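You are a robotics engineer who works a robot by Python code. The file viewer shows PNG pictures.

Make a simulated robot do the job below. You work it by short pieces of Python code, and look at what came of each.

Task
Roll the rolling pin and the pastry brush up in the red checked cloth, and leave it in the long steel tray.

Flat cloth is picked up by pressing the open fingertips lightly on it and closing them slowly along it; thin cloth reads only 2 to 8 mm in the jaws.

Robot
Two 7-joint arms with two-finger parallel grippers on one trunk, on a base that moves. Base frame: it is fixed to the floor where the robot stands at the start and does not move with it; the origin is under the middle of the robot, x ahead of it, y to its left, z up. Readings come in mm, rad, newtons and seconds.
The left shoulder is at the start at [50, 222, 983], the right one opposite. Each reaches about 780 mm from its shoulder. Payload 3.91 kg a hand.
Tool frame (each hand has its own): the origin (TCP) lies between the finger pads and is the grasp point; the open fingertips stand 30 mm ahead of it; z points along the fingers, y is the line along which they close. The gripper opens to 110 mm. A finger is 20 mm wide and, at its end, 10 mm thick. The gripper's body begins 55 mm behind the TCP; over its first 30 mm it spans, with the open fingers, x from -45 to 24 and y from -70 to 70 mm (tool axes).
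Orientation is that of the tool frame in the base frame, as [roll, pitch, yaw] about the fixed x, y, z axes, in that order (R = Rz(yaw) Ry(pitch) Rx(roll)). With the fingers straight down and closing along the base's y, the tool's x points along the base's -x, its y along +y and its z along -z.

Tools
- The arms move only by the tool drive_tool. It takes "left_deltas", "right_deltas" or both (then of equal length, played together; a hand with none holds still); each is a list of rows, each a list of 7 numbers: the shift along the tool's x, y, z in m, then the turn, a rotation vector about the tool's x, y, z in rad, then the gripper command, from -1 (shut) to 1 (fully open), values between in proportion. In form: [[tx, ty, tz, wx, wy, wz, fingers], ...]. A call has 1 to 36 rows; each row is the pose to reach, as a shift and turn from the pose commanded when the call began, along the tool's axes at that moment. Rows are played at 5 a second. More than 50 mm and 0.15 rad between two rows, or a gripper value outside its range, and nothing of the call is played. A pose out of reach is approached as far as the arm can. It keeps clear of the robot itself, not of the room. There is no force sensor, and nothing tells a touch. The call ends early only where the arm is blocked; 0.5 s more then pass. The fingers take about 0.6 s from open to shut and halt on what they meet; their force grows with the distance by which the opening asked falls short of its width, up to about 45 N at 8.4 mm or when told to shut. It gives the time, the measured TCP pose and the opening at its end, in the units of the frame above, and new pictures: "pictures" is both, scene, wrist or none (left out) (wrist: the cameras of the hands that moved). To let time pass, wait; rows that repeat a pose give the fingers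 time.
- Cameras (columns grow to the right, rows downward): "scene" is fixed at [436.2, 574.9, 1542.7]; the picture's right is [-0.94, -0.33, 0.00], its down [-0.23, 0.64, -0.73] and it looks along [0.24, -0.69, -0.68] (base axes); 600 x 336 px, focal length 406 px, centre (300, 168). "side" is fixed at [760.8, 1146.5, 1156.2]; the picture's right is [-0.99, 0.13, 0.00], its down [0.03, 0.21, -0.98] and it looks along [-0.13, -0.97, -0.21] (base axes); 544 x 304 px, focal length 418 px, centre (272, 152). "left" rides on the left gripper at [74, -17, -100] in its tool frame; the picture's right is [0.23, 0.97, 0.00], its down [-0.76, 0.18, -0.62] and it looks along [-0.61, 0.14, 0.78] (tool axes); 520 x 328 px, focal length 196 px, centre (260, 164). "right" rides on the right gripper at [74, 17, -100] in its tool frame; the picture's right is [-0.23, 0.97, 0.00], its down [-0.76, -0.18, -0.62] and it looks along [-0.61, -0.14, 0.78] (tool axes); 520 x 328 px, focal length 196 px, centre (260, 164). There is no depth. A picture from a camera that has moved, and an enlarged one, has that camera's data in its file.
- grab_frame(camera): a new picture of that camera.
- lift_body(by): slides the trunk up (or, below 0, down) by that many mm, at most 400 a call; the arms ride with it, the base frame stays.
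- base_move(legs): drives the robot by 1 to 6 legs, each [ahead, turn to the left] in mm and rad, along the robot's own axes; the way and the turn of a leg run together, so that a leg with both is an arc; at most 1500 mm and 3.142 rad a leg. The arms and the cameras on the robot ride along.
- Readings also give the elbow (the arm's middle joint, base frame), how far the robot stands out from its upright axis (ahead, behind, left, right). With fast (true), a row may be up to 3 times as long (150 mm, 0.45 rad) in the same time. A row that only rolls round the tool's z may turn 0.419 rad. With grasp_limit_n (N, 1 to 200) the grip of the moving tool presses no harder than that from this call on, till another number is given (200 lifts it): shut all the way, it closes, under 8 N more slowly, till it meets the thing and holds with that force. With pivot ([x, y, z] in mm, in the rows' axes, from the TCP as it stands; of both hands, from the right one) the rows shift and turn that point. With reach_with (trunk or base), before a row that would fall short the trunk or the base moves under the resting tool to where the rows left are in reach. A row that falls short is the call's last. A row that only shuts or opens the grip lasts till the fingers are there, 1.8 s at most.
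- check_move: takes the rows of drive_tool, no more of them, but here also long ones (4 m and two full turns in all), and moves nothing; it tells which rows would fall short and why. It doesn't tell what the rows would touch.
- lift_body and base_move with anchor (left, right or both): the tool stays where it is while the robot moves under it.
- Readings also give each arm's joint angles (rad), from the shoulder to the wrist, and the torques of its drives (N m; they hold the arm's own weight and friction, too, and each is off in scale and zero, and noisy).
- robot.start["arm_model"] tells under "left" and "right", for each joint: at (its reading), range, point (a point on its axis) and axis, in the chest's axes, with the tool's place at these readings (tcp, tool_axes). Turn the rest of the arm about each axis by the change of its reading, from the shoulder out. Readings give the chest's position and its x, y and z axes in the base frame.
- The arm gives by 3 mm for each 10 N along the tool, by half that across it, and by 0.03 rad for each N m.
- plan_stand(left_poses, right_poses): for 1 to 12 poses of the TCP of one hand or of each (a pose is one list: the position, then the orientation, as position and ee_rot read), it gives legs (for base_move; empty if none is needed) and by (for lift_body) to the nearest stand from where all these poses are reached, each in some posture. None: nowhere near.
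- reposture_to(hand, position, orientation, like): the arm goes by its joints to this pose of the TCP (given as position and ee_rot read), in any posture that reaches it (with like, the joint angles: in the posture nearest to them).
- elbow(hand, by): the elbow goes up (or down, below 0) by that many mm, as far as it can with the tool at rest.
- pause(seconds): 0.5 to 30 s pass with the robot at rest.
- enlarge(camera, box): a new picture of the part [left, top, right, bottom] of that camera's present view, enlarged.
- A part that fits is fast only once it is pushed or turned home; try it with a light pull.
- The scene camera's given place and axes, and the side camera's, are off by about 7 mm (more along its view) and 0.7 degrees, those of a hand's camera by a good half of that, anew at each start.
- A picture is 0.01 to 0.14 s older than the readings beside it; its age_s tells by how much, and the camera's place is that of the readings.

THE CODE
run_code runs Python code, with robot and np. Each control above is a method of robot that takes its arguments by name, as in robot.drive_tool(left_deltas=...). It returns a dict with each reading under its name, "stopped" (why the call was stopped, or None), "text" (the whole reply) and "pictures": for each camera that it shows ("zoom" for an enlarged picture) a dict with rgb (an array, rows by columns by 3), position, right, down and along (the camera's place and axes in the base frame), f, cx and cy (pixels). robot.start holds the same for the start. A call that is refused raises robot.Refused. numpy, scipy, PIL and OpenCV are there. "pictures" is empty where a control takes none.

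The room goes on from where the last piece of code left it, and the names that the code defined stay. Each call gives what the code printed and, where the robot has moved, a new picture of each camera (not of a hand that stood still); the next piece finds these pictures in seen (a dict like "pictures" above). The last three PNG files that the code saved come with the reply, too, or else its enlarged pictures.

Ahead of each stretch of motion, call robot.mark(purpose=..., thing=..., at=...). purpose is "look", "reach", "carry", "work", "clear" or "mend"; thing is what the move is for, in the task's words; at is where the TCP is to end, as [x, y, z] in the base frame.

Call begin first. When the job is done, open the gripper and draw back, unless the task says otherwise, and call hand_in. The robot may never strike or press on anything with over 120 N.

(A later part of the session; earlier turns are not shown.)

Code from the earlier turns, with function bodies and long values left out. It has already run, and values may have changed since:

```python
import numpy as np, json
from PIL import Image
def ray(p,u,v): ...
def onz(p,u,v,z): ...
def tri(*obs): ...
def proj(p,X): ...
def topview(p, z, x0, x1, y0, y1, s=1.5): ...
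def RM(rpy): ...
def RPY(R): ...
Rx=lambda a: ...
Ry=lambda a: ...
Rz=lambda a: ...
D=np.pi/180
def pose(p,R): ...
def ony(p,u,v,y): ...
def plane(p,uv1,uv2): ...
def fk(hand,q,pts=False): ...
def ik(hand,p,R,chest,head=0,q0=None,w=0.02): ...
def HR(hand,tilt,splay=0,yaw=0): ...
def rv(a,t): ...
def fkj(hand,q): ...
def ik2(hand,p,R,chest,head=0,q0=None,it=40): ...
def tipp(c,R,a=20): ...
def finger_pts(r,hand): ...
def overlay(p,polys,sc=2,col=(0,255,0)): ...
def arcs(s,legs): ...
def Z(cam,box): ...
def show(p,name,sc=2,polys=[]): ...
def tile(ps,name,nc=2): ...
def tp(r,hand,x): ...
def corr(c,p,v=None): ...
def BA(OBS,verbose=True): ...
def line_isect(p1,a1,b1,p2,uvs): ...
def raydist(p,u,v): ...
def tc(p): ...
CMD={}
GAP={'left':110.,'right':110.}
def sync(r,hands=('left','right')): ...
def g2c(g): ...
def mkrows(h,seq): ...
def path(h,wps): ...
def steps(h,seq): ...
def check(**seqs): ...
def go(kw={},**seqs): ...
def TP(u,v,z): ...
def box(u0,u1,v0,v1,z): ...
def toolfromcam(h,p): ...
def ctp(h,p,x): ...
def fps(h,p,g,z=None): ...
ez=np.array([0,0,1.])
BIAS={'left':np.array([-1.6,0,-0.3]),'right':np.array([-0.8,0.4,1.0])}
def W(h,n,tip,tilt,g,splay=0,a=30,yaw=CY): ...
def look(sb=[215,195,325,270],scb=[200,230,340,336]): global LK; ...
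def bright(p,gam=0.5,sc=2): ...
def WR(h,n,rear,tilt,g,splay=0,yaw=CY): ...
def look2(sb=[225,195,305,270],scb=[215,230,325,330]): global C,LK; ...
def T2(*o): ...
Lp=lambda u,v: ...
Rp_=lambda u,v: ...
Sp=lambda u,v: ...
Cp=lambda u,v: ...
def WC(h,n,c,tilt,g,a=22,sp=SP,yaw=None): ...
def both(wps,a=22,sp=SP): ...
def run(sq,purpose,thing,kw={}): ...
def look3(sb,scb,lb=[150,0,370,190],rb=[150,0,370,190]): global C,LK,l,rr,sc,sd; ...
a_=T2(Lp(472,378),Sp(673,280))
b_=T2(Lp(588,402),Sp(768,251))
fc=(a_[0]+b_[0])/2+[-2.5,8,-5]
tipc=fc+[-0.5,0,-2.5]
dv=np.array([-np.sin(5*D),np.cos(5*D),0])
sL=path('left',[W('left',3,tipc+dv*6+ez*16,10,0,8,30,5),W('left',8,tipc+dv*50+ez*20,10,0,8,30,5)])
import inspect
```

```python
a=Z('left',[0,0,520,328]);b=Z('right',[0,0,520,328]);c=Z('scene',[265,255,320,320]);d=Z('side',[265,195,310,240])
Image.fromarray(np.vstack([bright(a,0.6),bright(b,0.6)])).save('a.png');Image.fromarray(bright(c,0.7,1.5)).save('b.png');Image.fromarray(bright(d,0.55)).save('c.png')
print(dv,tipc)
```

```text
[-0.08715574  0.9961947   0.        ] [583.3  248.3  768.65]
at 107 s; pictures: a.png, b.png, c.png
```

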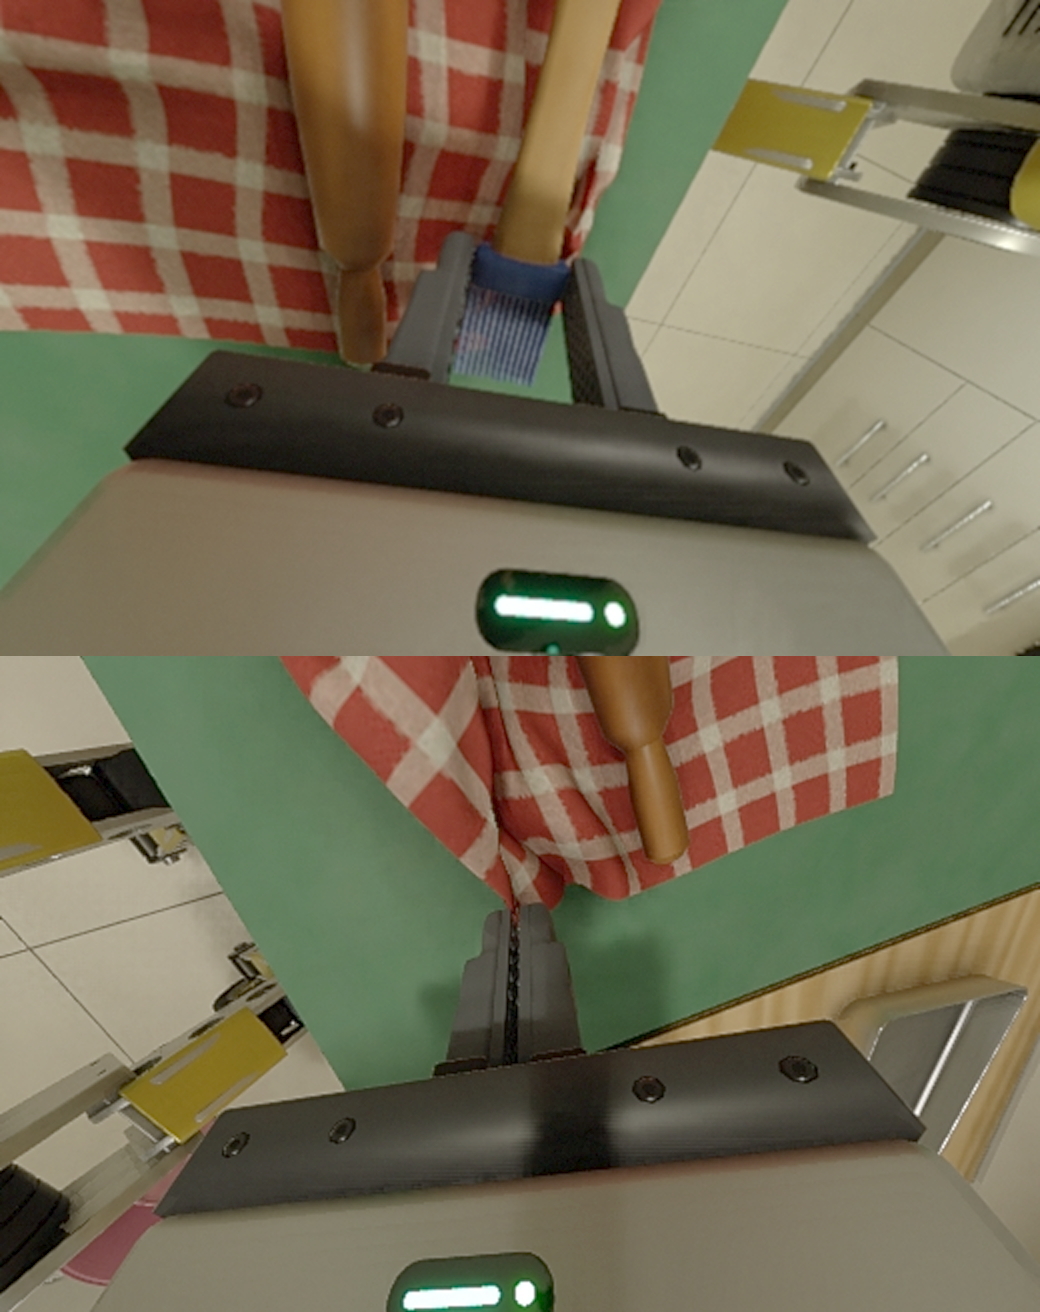

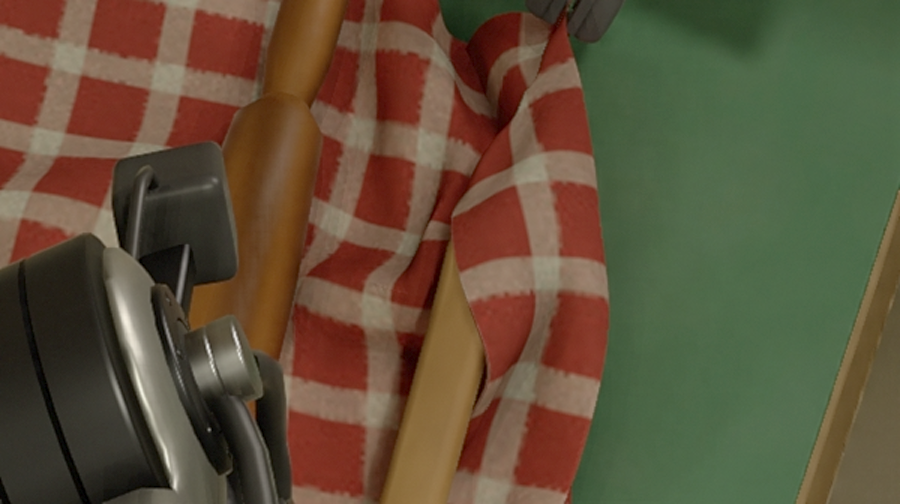

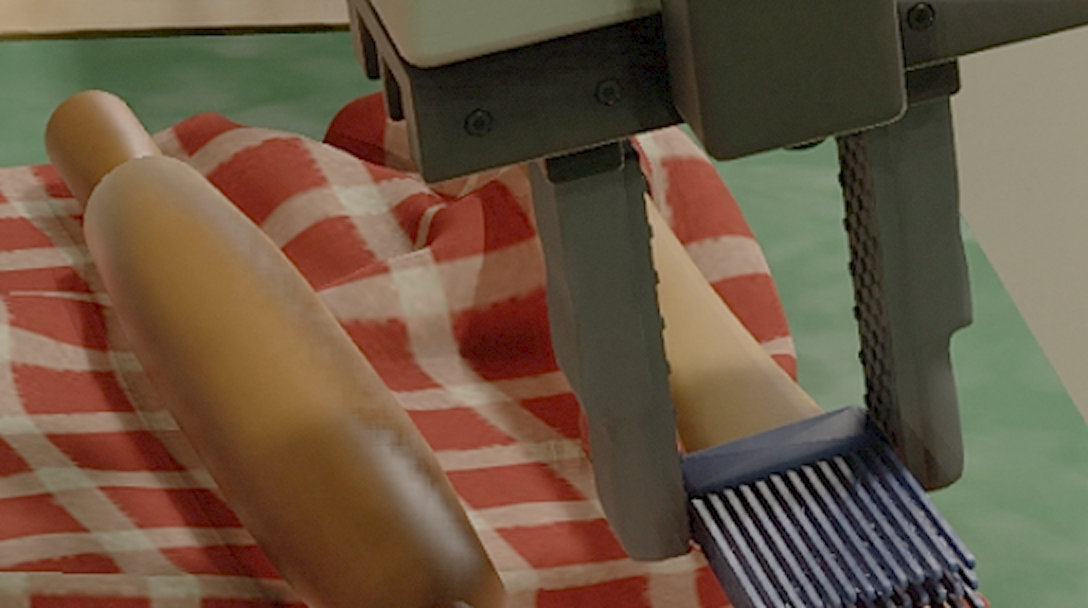

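```python
p,R=CMD['left']
sL=path('left',[(6,p+dv*35,R,0.0)])
r=run({'left':sL},'mend','pastry brush',dict(pictures='none'))
look3([215,190,330,275],[195,230,345,336])
```

```text
[(6, np.float64(8.4), np.float64(0.0))] every row is in reach
left at [580.5 338.5 818. ] err [-1.8  0.5  0.2] rot err [ 0.002  0.001 -0.001] gap 35.4 q [1.972, 1.147, -1.969, 2.1, -1.222, 1.464, -0.67] tq [7.72, -2.87, 4.4, -0.77, 0.23, 0.02, 0.04]
t 108.4 chest [264.9, 64.9, 982.9] stopped None
at 109 s; pictures: scene, left, side, a.png, b.png, c.png
```

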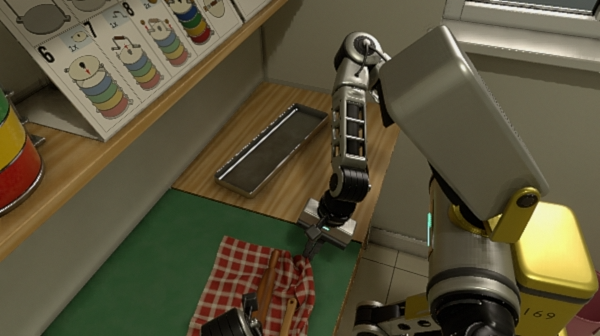

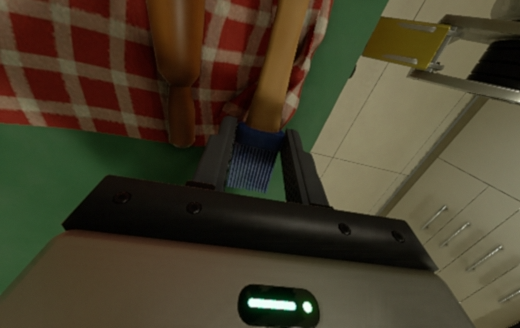

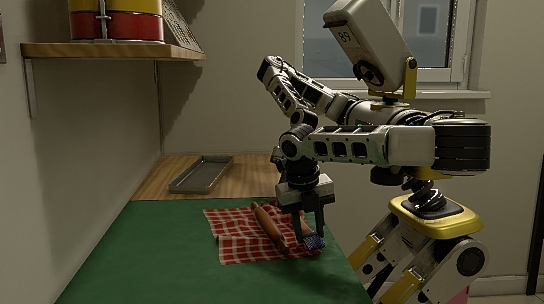

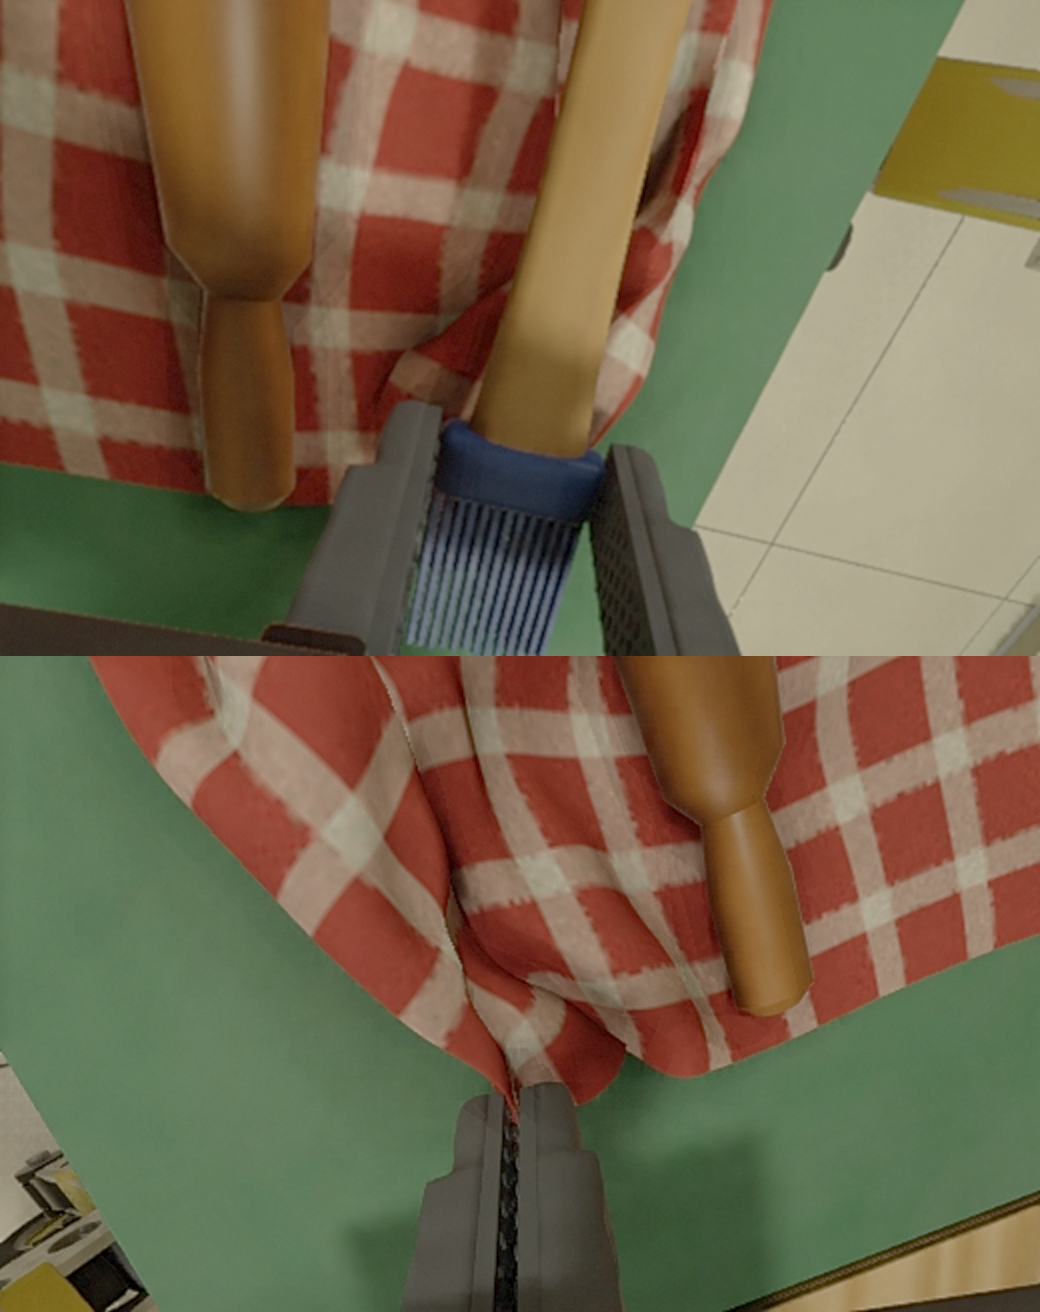

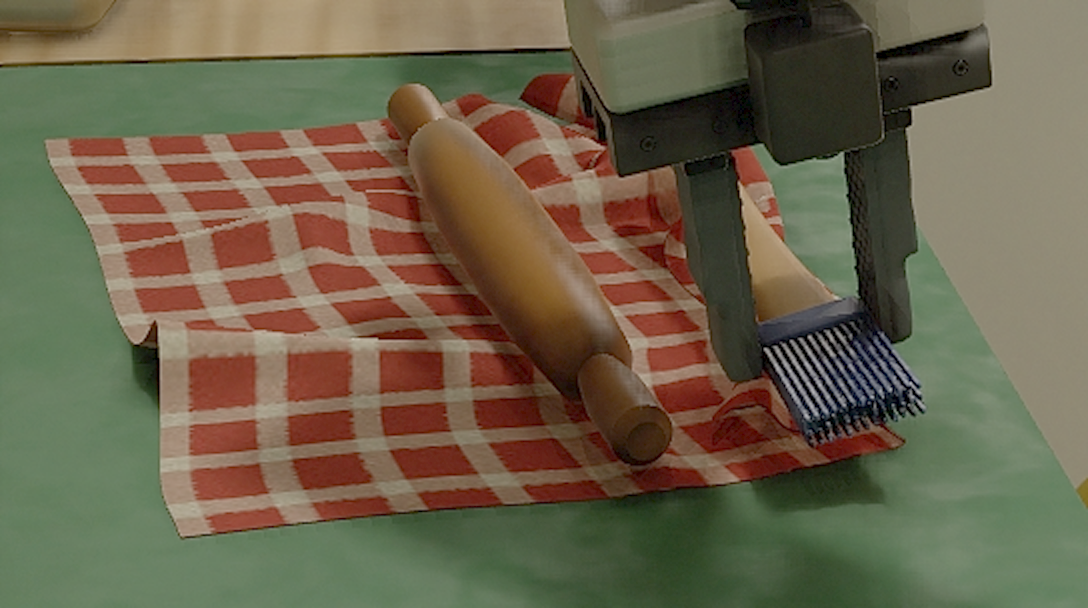

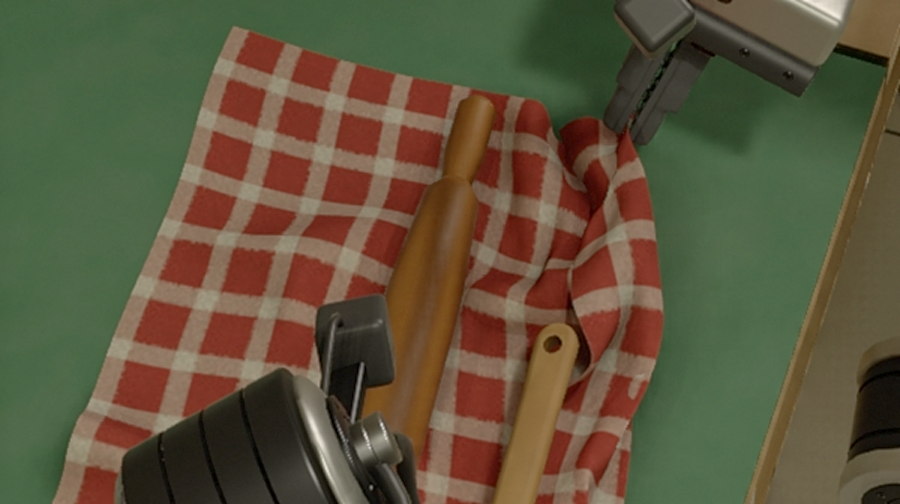

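```python
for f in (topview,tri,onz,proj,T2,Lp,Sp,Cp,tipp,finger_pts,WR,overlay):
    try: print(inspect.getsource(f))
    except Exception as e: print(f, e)
print(BIAS)
print('pin right end',T2(Rp_(773,1000),Sp(410,100),Cp(477,107)))
print('pin left end',T2(Lp(250,492),Sp(648,440)))
print('hole',onz(*Cp(553,343),800))
```

```text
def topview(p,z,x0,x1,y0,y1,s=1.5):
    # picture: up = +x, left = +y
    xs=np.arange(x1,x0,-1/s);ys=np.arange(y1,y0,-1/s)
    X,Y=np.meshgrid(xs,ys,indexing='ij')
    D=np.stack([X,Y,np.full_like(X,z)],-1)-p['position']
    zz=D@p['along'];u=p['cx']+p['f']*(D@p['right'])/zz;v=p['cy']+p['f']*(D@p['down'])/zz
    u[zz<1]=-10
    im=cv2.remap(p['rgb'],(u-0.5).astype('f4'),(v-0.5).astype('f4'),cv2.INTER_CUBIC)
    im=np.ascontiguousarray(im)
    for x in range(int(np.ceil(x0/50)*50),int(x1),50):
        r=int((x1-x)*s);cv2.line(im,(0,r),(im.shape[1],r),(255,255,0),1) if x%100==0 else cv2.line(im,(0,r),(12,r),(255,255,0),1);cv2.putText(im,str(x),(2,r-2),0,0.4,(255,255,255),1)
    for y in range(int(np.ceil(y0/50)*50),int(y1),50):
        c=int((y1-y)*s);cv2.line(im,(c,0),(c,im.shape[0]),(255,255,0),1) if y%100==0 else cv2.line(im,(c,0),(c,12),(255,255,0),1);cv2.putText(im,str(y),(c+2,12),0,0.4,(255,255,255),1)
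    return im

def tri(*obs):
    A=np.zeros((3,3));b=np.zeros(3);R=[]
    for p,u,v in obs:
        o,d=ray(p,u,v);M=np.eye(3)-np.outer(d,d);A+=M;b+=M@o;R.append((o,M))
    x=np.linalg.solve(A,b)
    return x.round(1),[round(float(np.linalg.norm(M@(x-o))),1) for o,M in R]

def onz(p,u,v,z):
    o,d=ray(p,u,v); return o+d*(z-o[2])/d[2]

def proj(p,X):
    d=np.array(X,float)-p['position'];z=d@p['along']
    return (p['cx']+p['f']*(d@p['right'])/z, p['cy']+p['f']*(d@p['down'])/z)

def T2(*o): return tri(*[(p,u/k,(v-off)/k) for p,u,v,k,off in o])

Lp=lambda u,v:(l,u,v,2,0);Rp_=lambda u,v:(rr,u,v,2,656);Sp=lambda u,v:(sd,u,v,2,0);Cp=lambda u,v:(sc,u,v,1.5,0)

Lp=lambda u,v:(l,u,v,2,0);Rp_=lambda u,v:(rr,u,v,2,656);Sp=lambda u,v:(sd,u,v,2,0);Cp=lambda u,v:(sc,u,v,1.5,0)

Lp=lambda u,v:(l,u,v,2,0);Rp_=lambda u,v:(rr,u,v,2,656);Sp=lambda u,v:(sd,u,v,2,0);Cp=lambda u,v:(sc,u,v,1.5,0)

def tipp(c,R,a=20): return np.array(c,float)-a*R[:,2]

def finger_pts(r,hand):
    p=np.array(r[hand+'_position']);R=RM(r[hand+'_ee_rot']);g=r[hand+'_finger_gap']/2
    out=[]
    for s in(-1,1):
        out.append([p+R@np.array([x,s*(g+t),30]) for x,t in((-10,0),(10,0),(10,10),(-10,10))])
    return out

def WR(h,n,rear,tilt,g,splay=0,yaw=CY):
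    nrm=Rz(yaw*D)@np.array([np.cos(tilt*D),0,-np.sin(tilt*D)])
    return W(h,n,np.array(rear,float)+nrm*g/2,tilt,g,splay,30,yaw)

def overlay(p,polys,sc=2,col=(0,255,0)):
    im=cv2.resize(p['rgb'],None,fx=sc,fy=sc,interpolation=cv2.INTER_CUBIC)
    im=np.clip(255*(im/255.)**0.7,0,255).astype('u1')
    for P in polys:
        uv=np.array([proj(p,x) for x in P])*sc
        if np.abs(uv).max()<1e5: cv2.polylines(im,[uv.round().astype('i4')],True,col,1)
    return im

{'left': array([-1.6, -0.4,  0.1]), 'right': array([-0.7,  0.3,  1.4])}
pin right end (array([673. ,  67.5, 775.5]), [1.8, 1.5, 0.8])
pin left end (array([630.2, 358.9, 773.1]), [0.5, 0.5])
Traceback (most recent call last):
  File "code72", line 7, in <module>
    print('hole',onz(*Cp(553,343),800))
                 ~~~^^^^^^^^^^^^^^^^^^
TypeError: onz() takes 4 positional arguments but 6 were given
at 109 s; pictures: none, as the robot has not moved
```

```python
def OZ(o,z):
    p,u,v,k,off=o;return onz(p,u/k,(v-off)/k,z).round(1)
for z in (790,800,810): print('handle end',z,OZ(Cp(561,323),z),'hole',OZ(Cp(553,343),z))
print('ferrule corners',T2(Lp(443,490),Sp(762,343)),T2(Lp(595,520),Sp(864,315)))
print('bristle ends',T2(Lp(410,645),Sp(808,440)),T2(Lp(545,654),Sp(925,402)))
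print('far corners',OZ(Cp(233,27),761),OZ(Sp(46,140),761),OZ(Sp(182,537),761))
print('near-left fold',OZ(Sp(904,443),762))
s0=corr('scene',Z('scene',[180,220,340,336]));d0=corr('side',Z('side',[195,195,335,275]))
Image.fromarray(np.hstack([topview(s0,762,520,860,20,400,2),topview(d0,762,520,860,20,400,2)])).save('a.png')
```

```text
handle end 790 [594.9 169.  790. ] hole [595.  178.7 790. ]
handle end 800 [592.8 174.4 800. ] hole [592.9 184.  800. ]
handle end 810 [590.7 179.8 810. ] hole [590.8 189.3 810. ]
ferrule corners (array([592.4, 339.9, 793. ]), [1.4, 1.4]) (array([560.8, 336.9, 799.5]), [2.0, 2.0])
bristle ends (array([588.6, 387.6, 784.8]), [1.8, 1.8]) (array([554.4, 380.7, 791.1]), [0.9, 0.9])
far corners [811.7  52.8 761. ] [811.5  51.5 761. ] [764.2 377.7 761. ]
near-left fold [552.  347.1 762. ]
at 109 s; pictures: a.png
```

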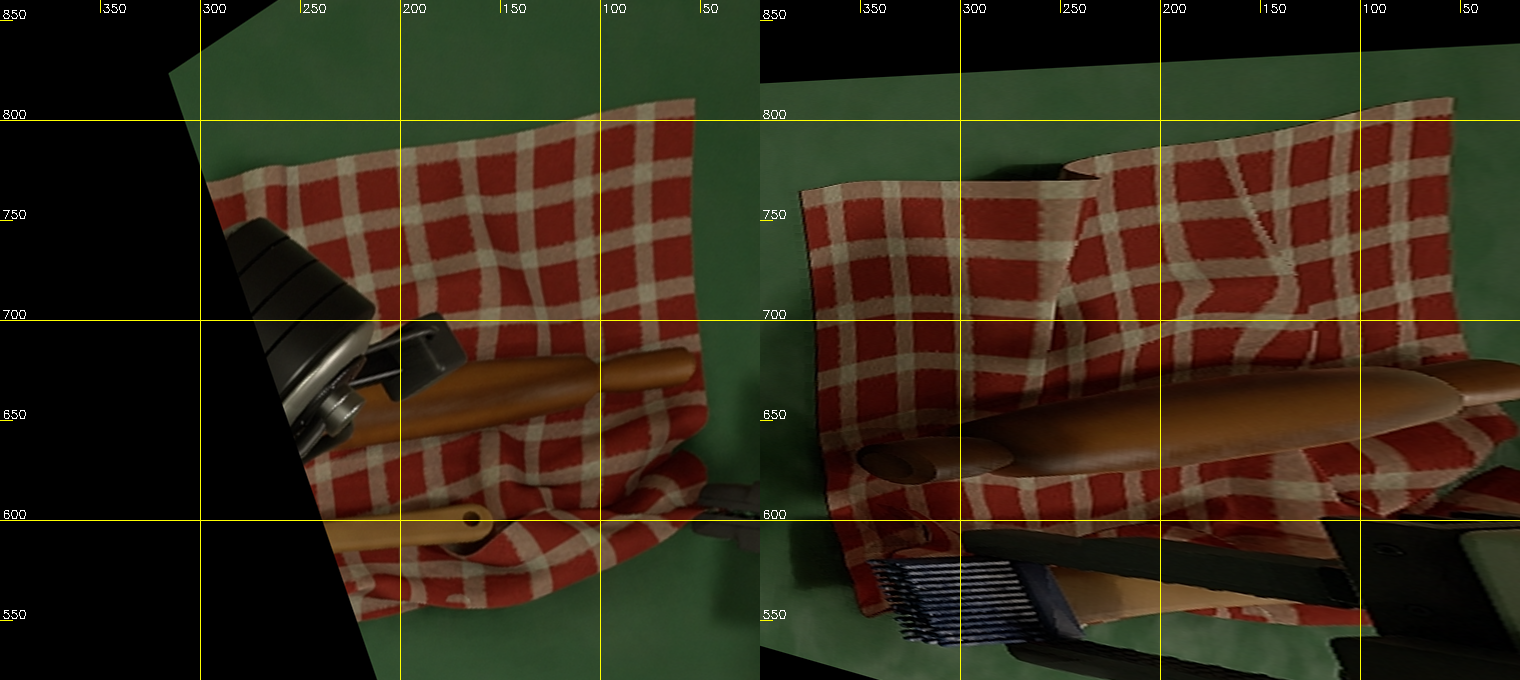

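```python
PC=np.array([651.6,213.2,0]);PY=8.36
PA=np.array([-np.sin(PY*D),np.cos(PY*D),0]);PN=np.array([np.cos(PY*D),np.sin(PY*D),0])
def Q(n,v,z): return PC+PN*n+PA*v+ez*z
p,R=CMD['left'];t0=p+BIAS['left']+30*R[:,2];print(t0,(t0-PC)@PN,(t0-PC)@PA)
sL=path('left',[W('left',4,Q(-48,124,818),13,0,5,yaw=5.5),W('left',4,Q(5,102,826),22,0,3,yaw=6.5),W('left',5,Q(30,88,792),30,0,2,yaw=7)])
print(robot.check_move(left_deltas=mkrows('left',sL+[W('left',1,Q(29.7,88,777.9),30,0,2,yaw=7)[1:]]))['text'])
r=run({'left':sL},'carry','pastry brush',dict(pictures='none'))
look3([215,190,330,275],[195,230,345,336])
```

```text
[575.89176187 332.97654934 788.65      ] -57.48917416976185 129.51121166074896
every row is in reach
[(13, np.float64(19.1), np.float64(0.046))] every row is in reach
left at [683.9 306.8 818.1] err [-0.9 -1.1  0.2] rot err [ 0.003  0.001 -0.002] gap 35.4 q [1.799, 0.606, -1.951, 1.339, -0.963, 1.758, -0.857] tq [13.08, -1.34, 4.6, -1.21, 0.38, 0.39, 0.03]
t 111.9 chest [264.9, 64.9, 982.5] stopped None
at 112 s; pictures: scene, left, side, a.png, b.png, c.png
```

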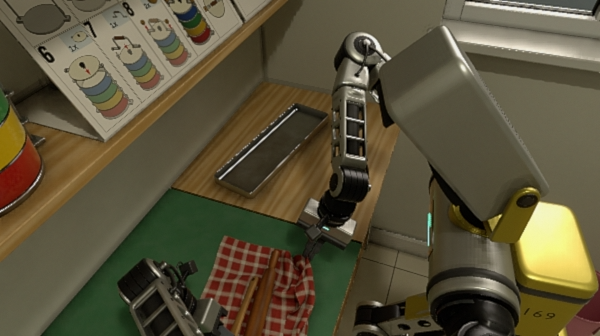

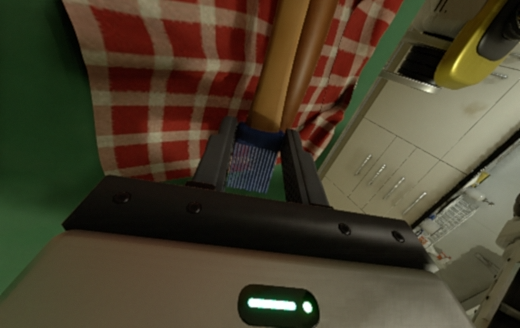

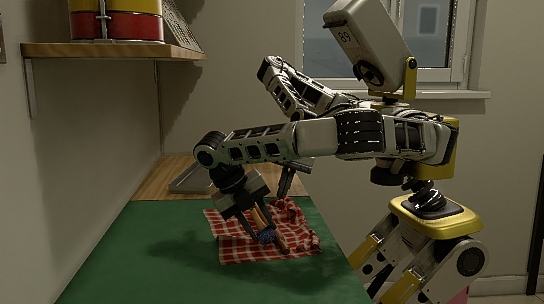

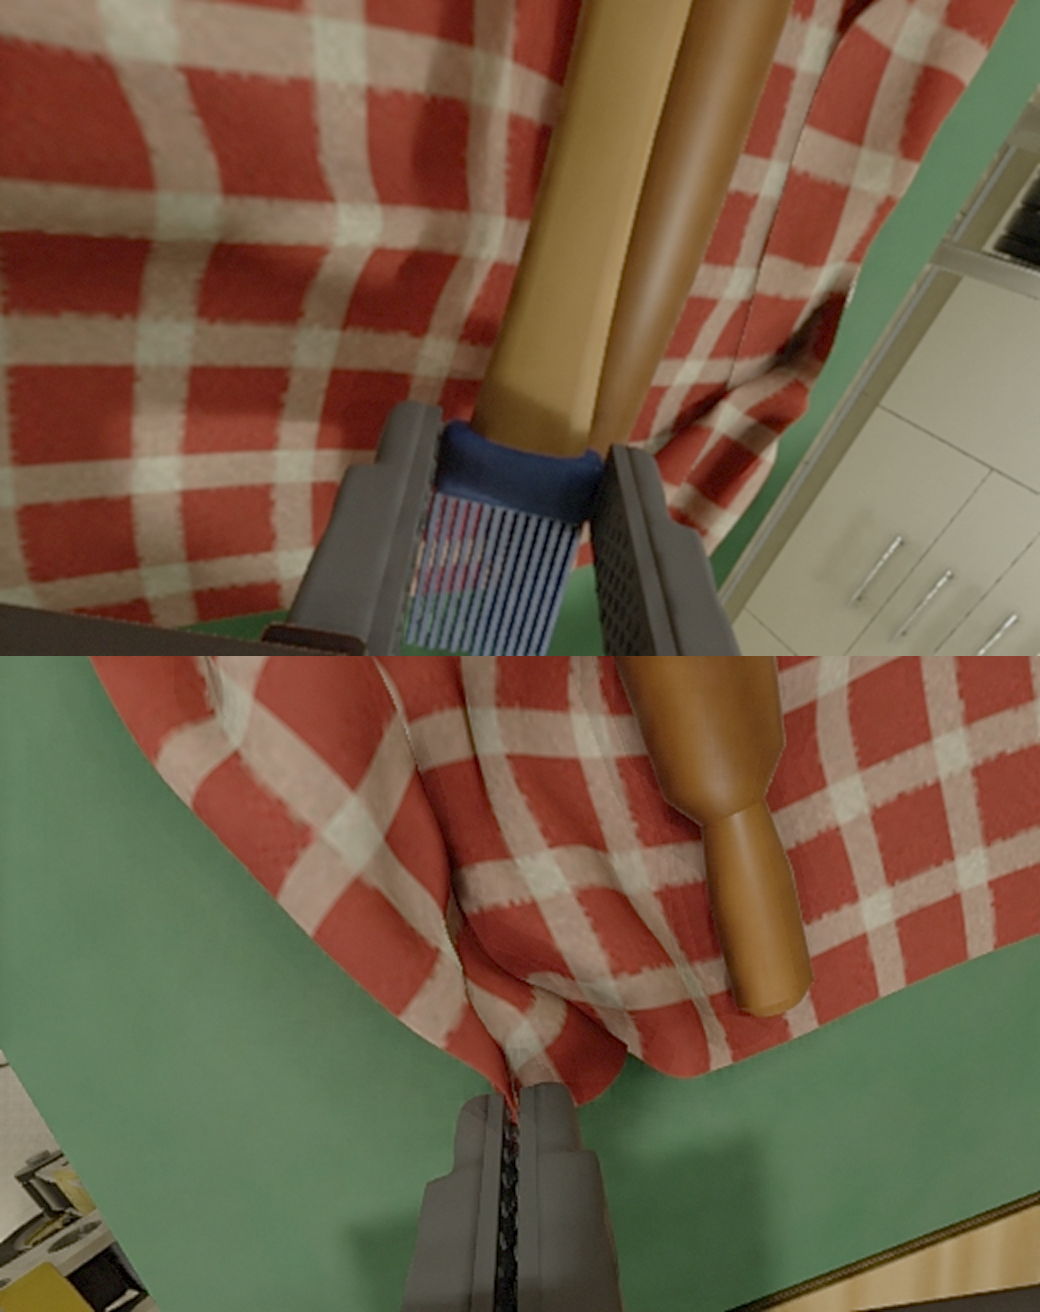

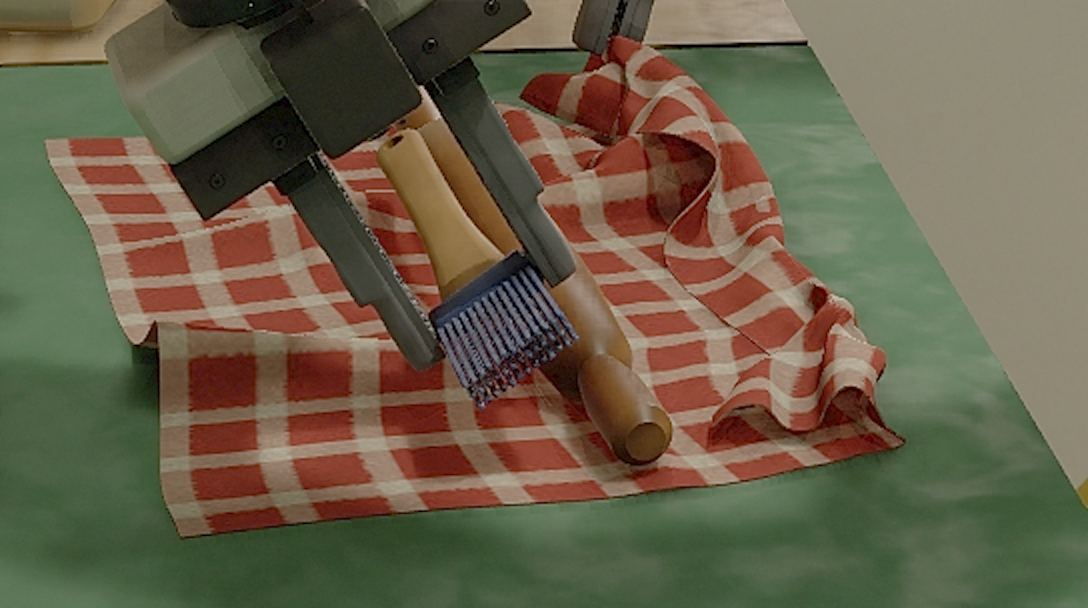

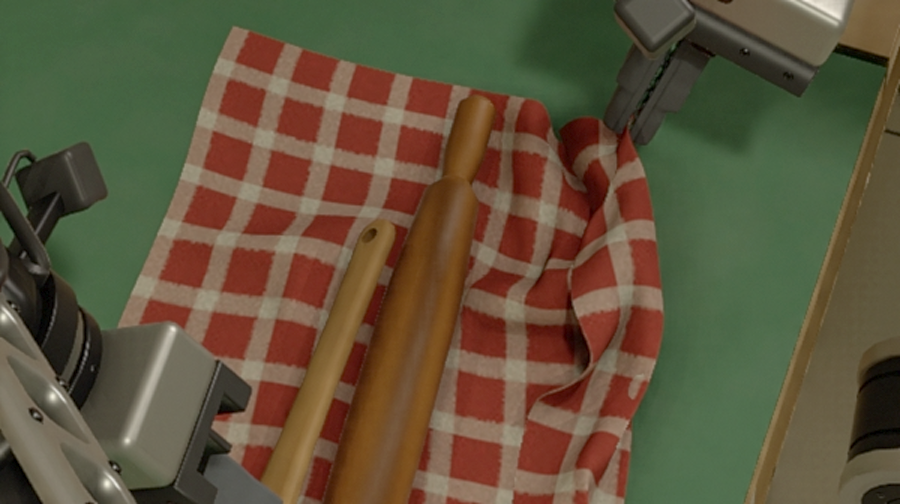

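```python
e=T2(Cp(371,235),Sp(396,140))[0];print('hole',e,(e-PC)@PN,(e-PC)@PA)
print('table edge',OZ(Cp(886,64),759.5),OZ(Cp(752,504),759.5),OZ(Sp(1085,530),759.5),OZ(Sp(810,46),759.5))
sL=path('left',[W('left',3,Q(29.7,88,778.5),30,0,2,yaw=7)])
sL+= [W('left',1,Q(29.7,88,778.5),30,g,2,yaw=7)[1:] for g in (42,42)]
sv=dict(CMD),dict(GAP)
CMD['left']=sL[-1][:2];GAP['left']=42
sL+=path('left',[W('left',3,Q(38,88,800),28,44,2,yaw=7),W('left',4,Q(75,105,822),15,44,4,yaw=7)])
CMD.update(sv[0]);GAP.update(sv[1])
sR=path('right',[W('right',6,Q(-108,-155,792),-15,0,10,yaw=2),W('right',6,Q(-135,-166,772),-12,0,10,yaw=5)])
print(len(sL),len(sR))
r=run({'right':sR,'left':sL},'carry','pastry brush',dict(pictures='none'))
look3([215,190,330,275],[195,230,345,336])
```

```text
hole [686.6 158.3 794.1] 26.646052647109258 -59.40536910353709
table edge [497.6 -32.  759.5] [500.3 203.5 759.5] [513.9 401.7 759.5] [497.1 -29.7 759.5]
12 12
[(12, np.float64(7.8), np.float64(0.021)), (12, np.float64(14.5), np.float64(0.078))] every row is in reach
right at [538.   25.3 801. ] err [0.8 2.  1.5] rot err [-0.003 -0.    -0.005] gap 1.9 q [2.1, 0.496, -2.021, 2.51, -1.712, 1.016, 0.431] tq [5.9, -1.03, 2.76, 0.07, -0.06, 0.14, 0.03]
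left at [719.7 331.  850.9] err [ 0.1 -0.4  0.1] rot err [-0.    -0.001 -0.001] gap 43.5 q [1.883, 0.689, -1.904, 1.377, -1.093, 1.653, -0.89] tq [12.51, -2.44, 4.32, -1.4, 0.23, 0.12, 0.08]
t 114.8 chest [264.9, 64.9, 982.9] stopped None
at 115 s; pictures: scene, right, left, side, a.png, b.png, c.png
```

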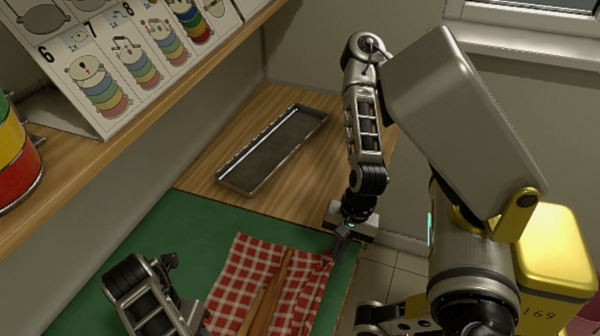

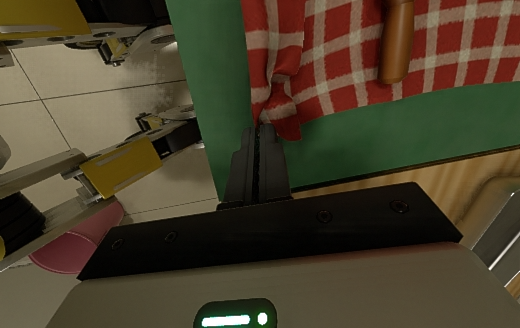

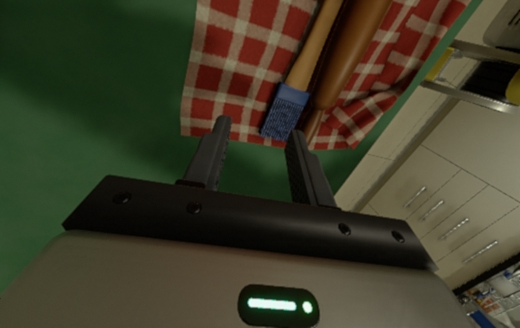

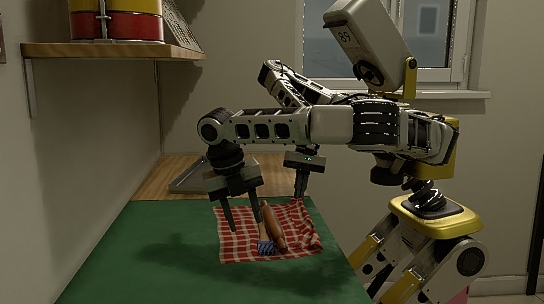

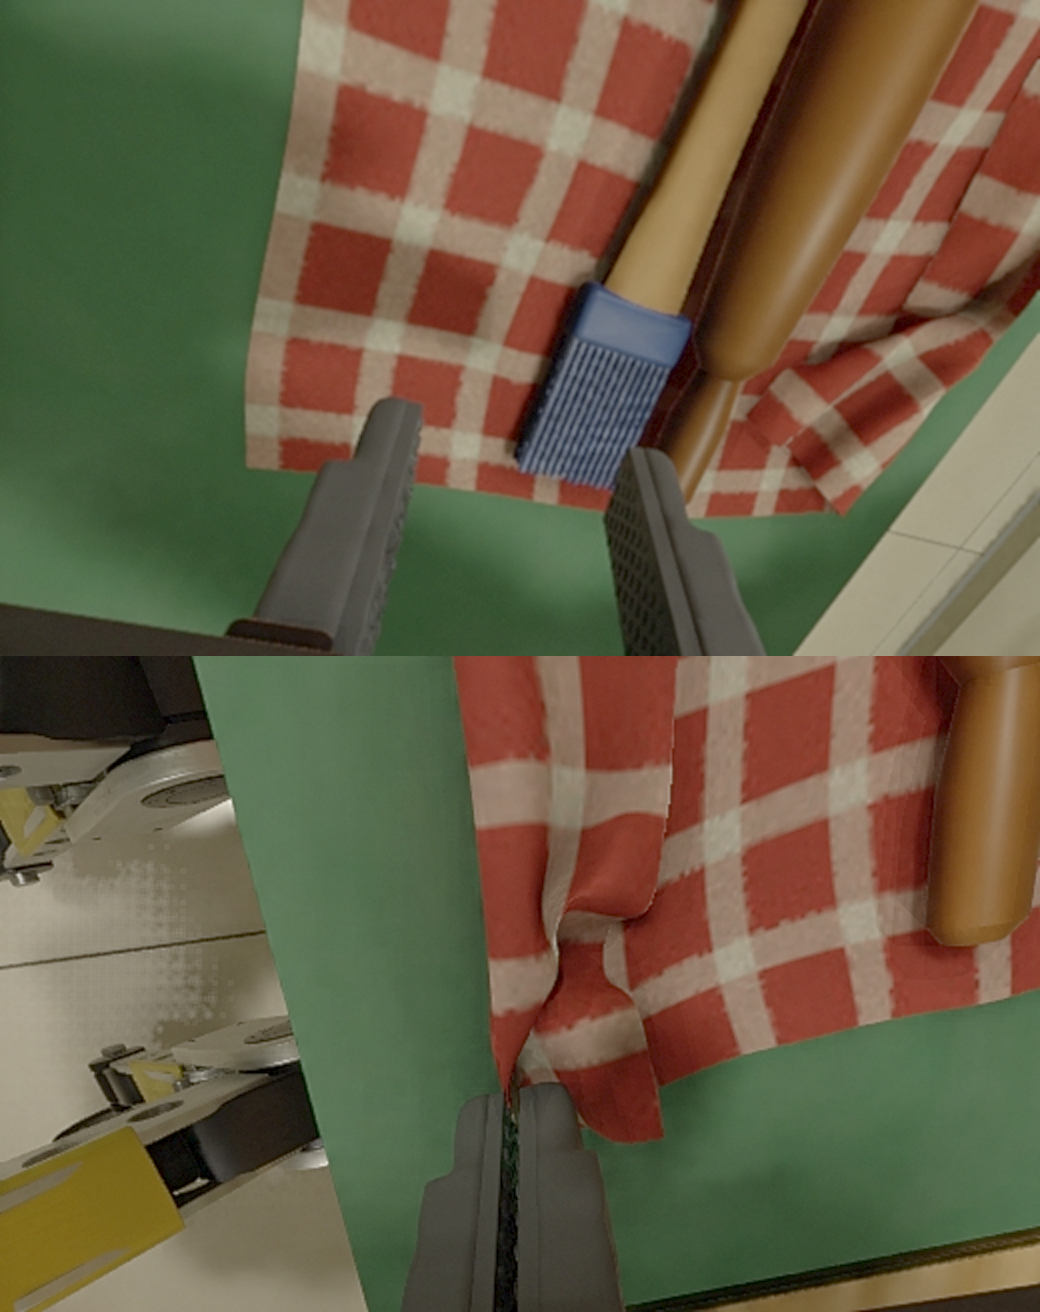

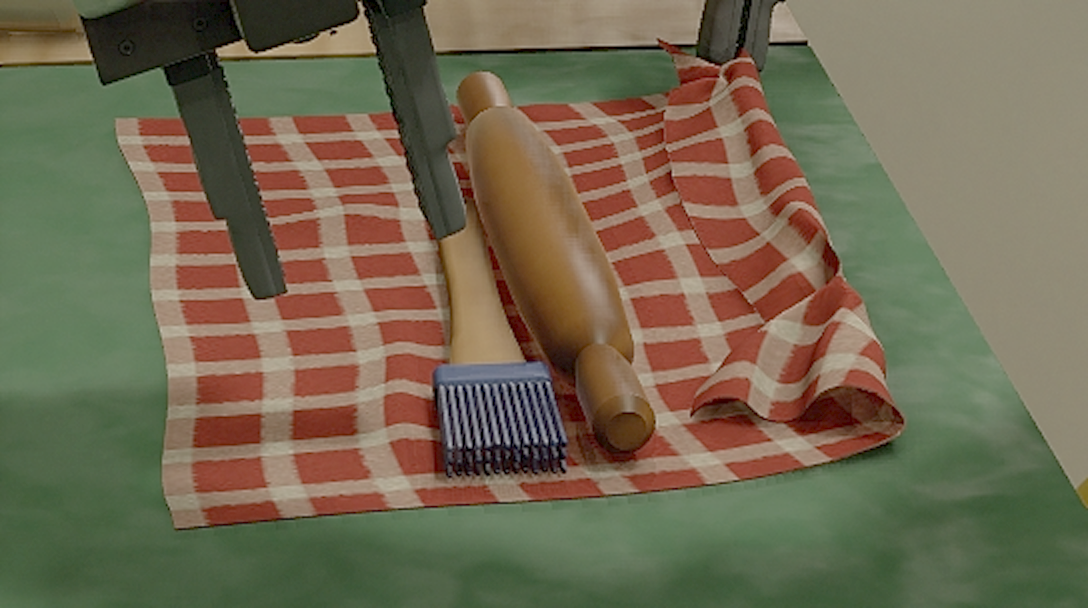

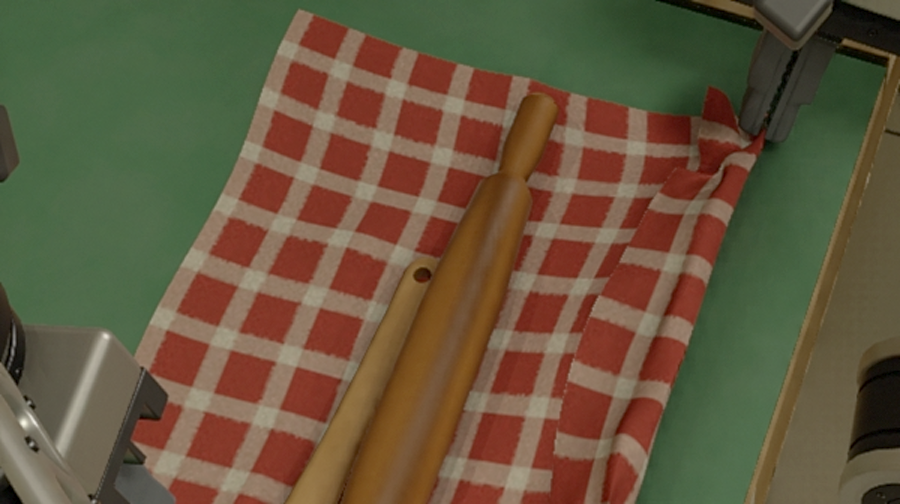

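```python
print('pin right end',T2(Rp_(980,925),Sp(480,88),Cp(540,106)))
print('pin left end',T2(Sp(630,430),Lp(672,495)),OZ(Sp(630,430),773))
print('hole',OZ(Cp(422,274),767))
print('ferrule',T2(Lp(580,337),Sp(437,384)),T2(Lp(676,368),Sp(550,380)))
print('bristle',T2(Lp(520,458),Sp(447,452)),OZ(Sp(565,448),771))
print('far corners',OZ(Cp(302,10),761),OZ(Sp(116,119),761),OZ(Sp(175,528),761),OZ(Lp(247,466),761))
print('near right corner',T2(Rp_(663,1138),Sp(658,39),Cp(710,86)))
print('near left corner',T2(Sp(692,414),Lp(749,420)),'hump',T2(Sp(845,388),Lp(828,490)),'fold',T2(Sp(903,425),Lp(846,512)))
s0=corr('scene',Z('scene',[190,220,350,336]));d0=corr('side',Z('side',[200,192,335,272]))
Image.fromarray(np.hstack([topview(s0,762,500,820,0,400,2),topview(d0,762,500,820,0,400,2)])).save('a.png')
Image.fromarray(bright(Z('right',[200,0,330,160]),0.6)).resize((1040,656)).save('b.png')
Image.fromarray(bright(Z('side',[280,195,325,262]),0.55)).save('c.png')
```

```text
pin right end (array([645.5,  56.9, 775.6]), [1.1, 1.2, 0.9])
pin left end (array([633.9, 350.9, 773.3]), [0.9, 0.9]) [634.7 351.5 773. ]
hole [666.2 153.9 767. ]
ferrule (array([686.3, 310.1, 771.8]), [0.7, 0.7]) (array([652.4, 311. , 771.5]), [0.4, 0.4])
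bristle (array([688.1, 350.7, 768.8]), [0.2, 0.2]) [654.4 356.6 771. ]
far corners [783.7  31.8 761. ] [785.3  30.9 761. ] [766.1 372.2 761. ] [765.4 373.7 761. ]
near right corner (array([571.5,  26.6, 783.7]), [0.2, 0.2, 0.1])
near left corner (array([611. , 322.6, 763.4]), [0.3, 0.3]) hump (array([568.9, 336.9, 774.3]), [1.8, 1.8]) fold (array([551.4, 346. , 768.2]), [1.2, 1.2])
at 115 s; pictures: a.png, b.png, c.png
```

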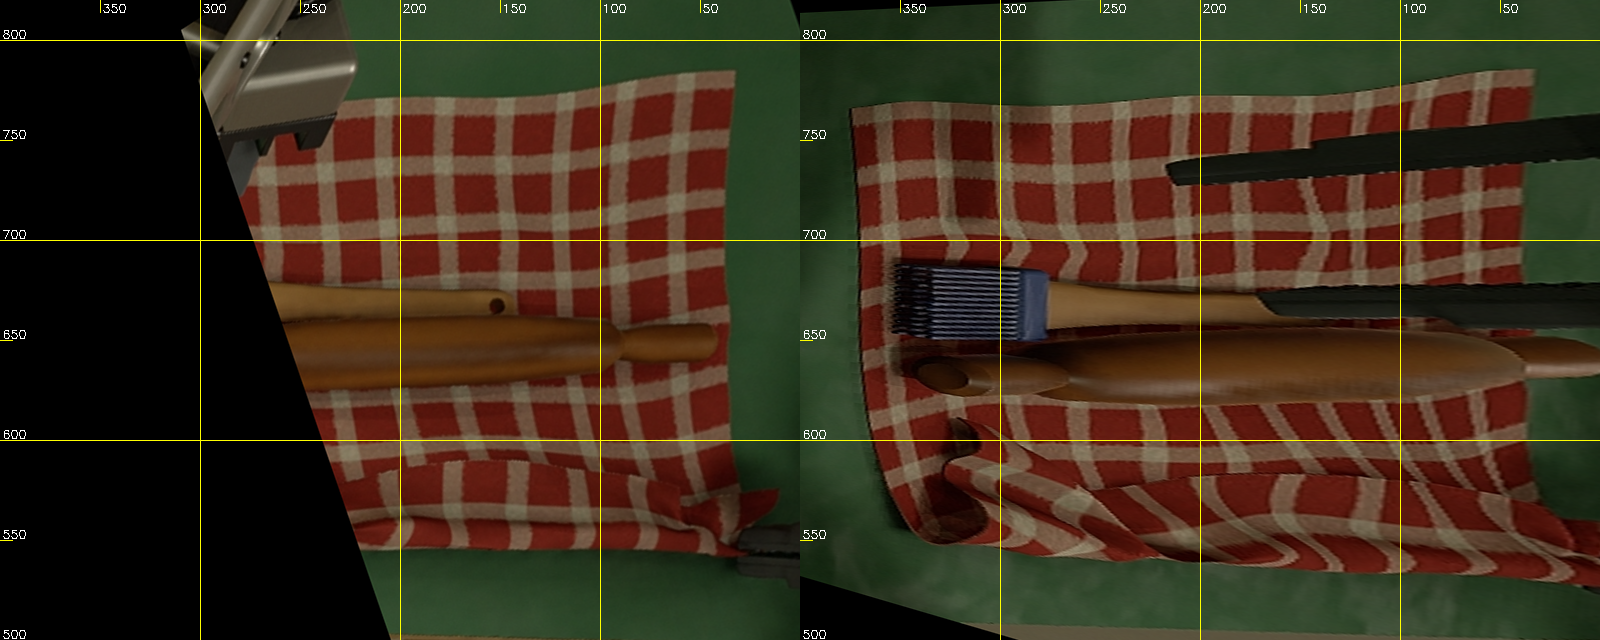

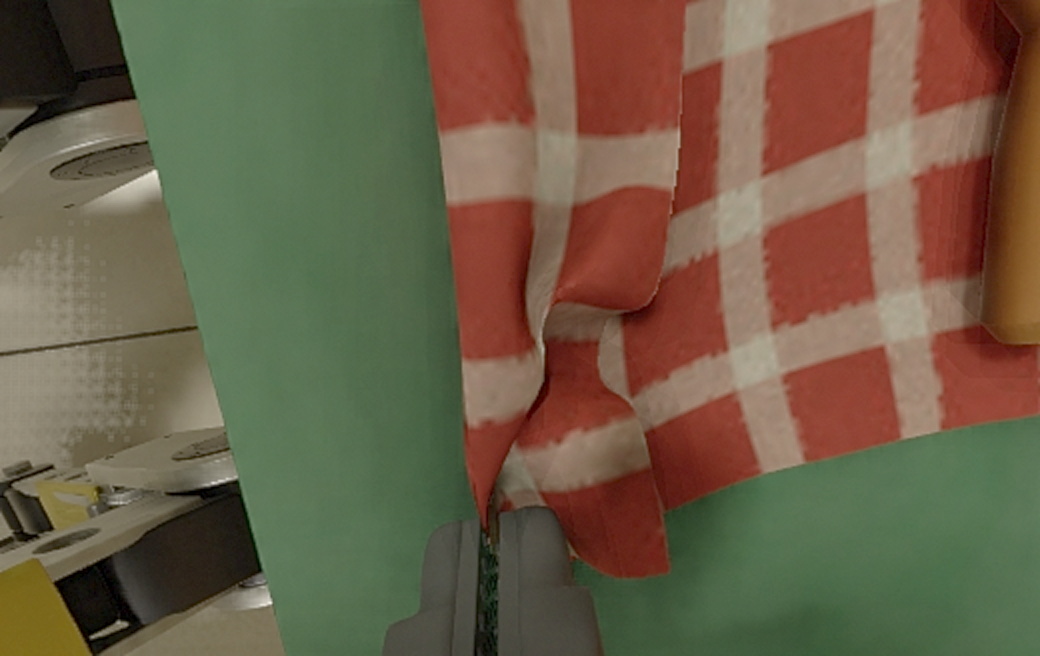

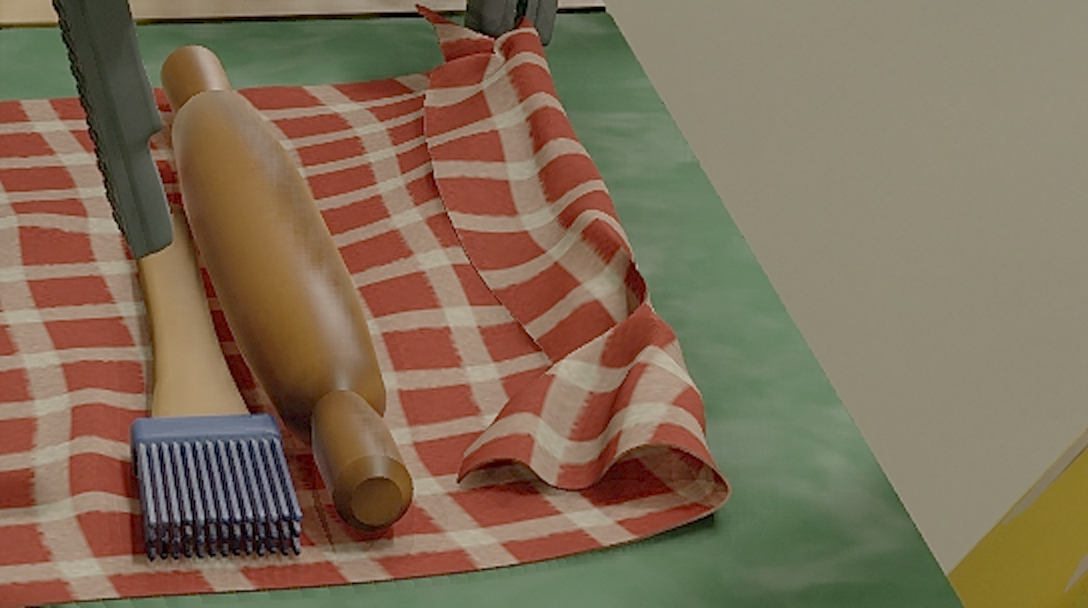

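```python
PC=np.array([639.8,204,0]);PY=2.2
PA=np.array([-np.sin(PY*D),np.cos(PY*D),0]);PN=np.array([np.cos(PY*D),np.sin(PY*D),0])
sR=path('right',[W('right',2,(542,28,774),-12,20,10,yaw=5),W('right',3,(552,24,812),-11,36,9,yaw=5),W('right',4,(660,45,835),-5,44,4,yaw=4),W('right',5,(756,69,785),0,44,0,yaw=4)])
sL=path('left',[W('left',6,(725,331,822),10,44,3,yaw=5),W('left',8,(741,339,785),0,44,0,yaw=0)])
r=run({'right':sR,'left':sL},'reach','red checked cloth',dict(pictures='none'))
look3([195,190,335,275],[195,225,355,336])
```

```text
[(14, np.float64(36.1), np.float64(0.042)), (14, np.float64(7.0), np.float64(0.034))] every row is in reach
right at [757.   69.1 814.7] err [0.3 0.4 1.1] rot err [0.001 0.003 0.   ] gap 44.0 q [1.892, 0.227, -1.979, 1.377, -1.185, 1.321, -0.517] tq [10.14, 1.31, 4.03, -1.29, 0.09, 0.02, 0.0]
left at [740.9 338.5 815.1] err [-1.7 -0.9  0.2] rot err [ 0.002 -0.002  0.002] gap 43.5 q [1.881, 0.738, -1.958, 1.536, -1.335, 1.408, -0.922] tq [12.84, -1.29, 4.62, -1.06, 0.05, -0.05, 0.08]
t 118.1 chest [264.8, 64.8, 982.7] stopped None
at 118 s; pictures: scene, right, left, side, a.png, b.png, c.png
```

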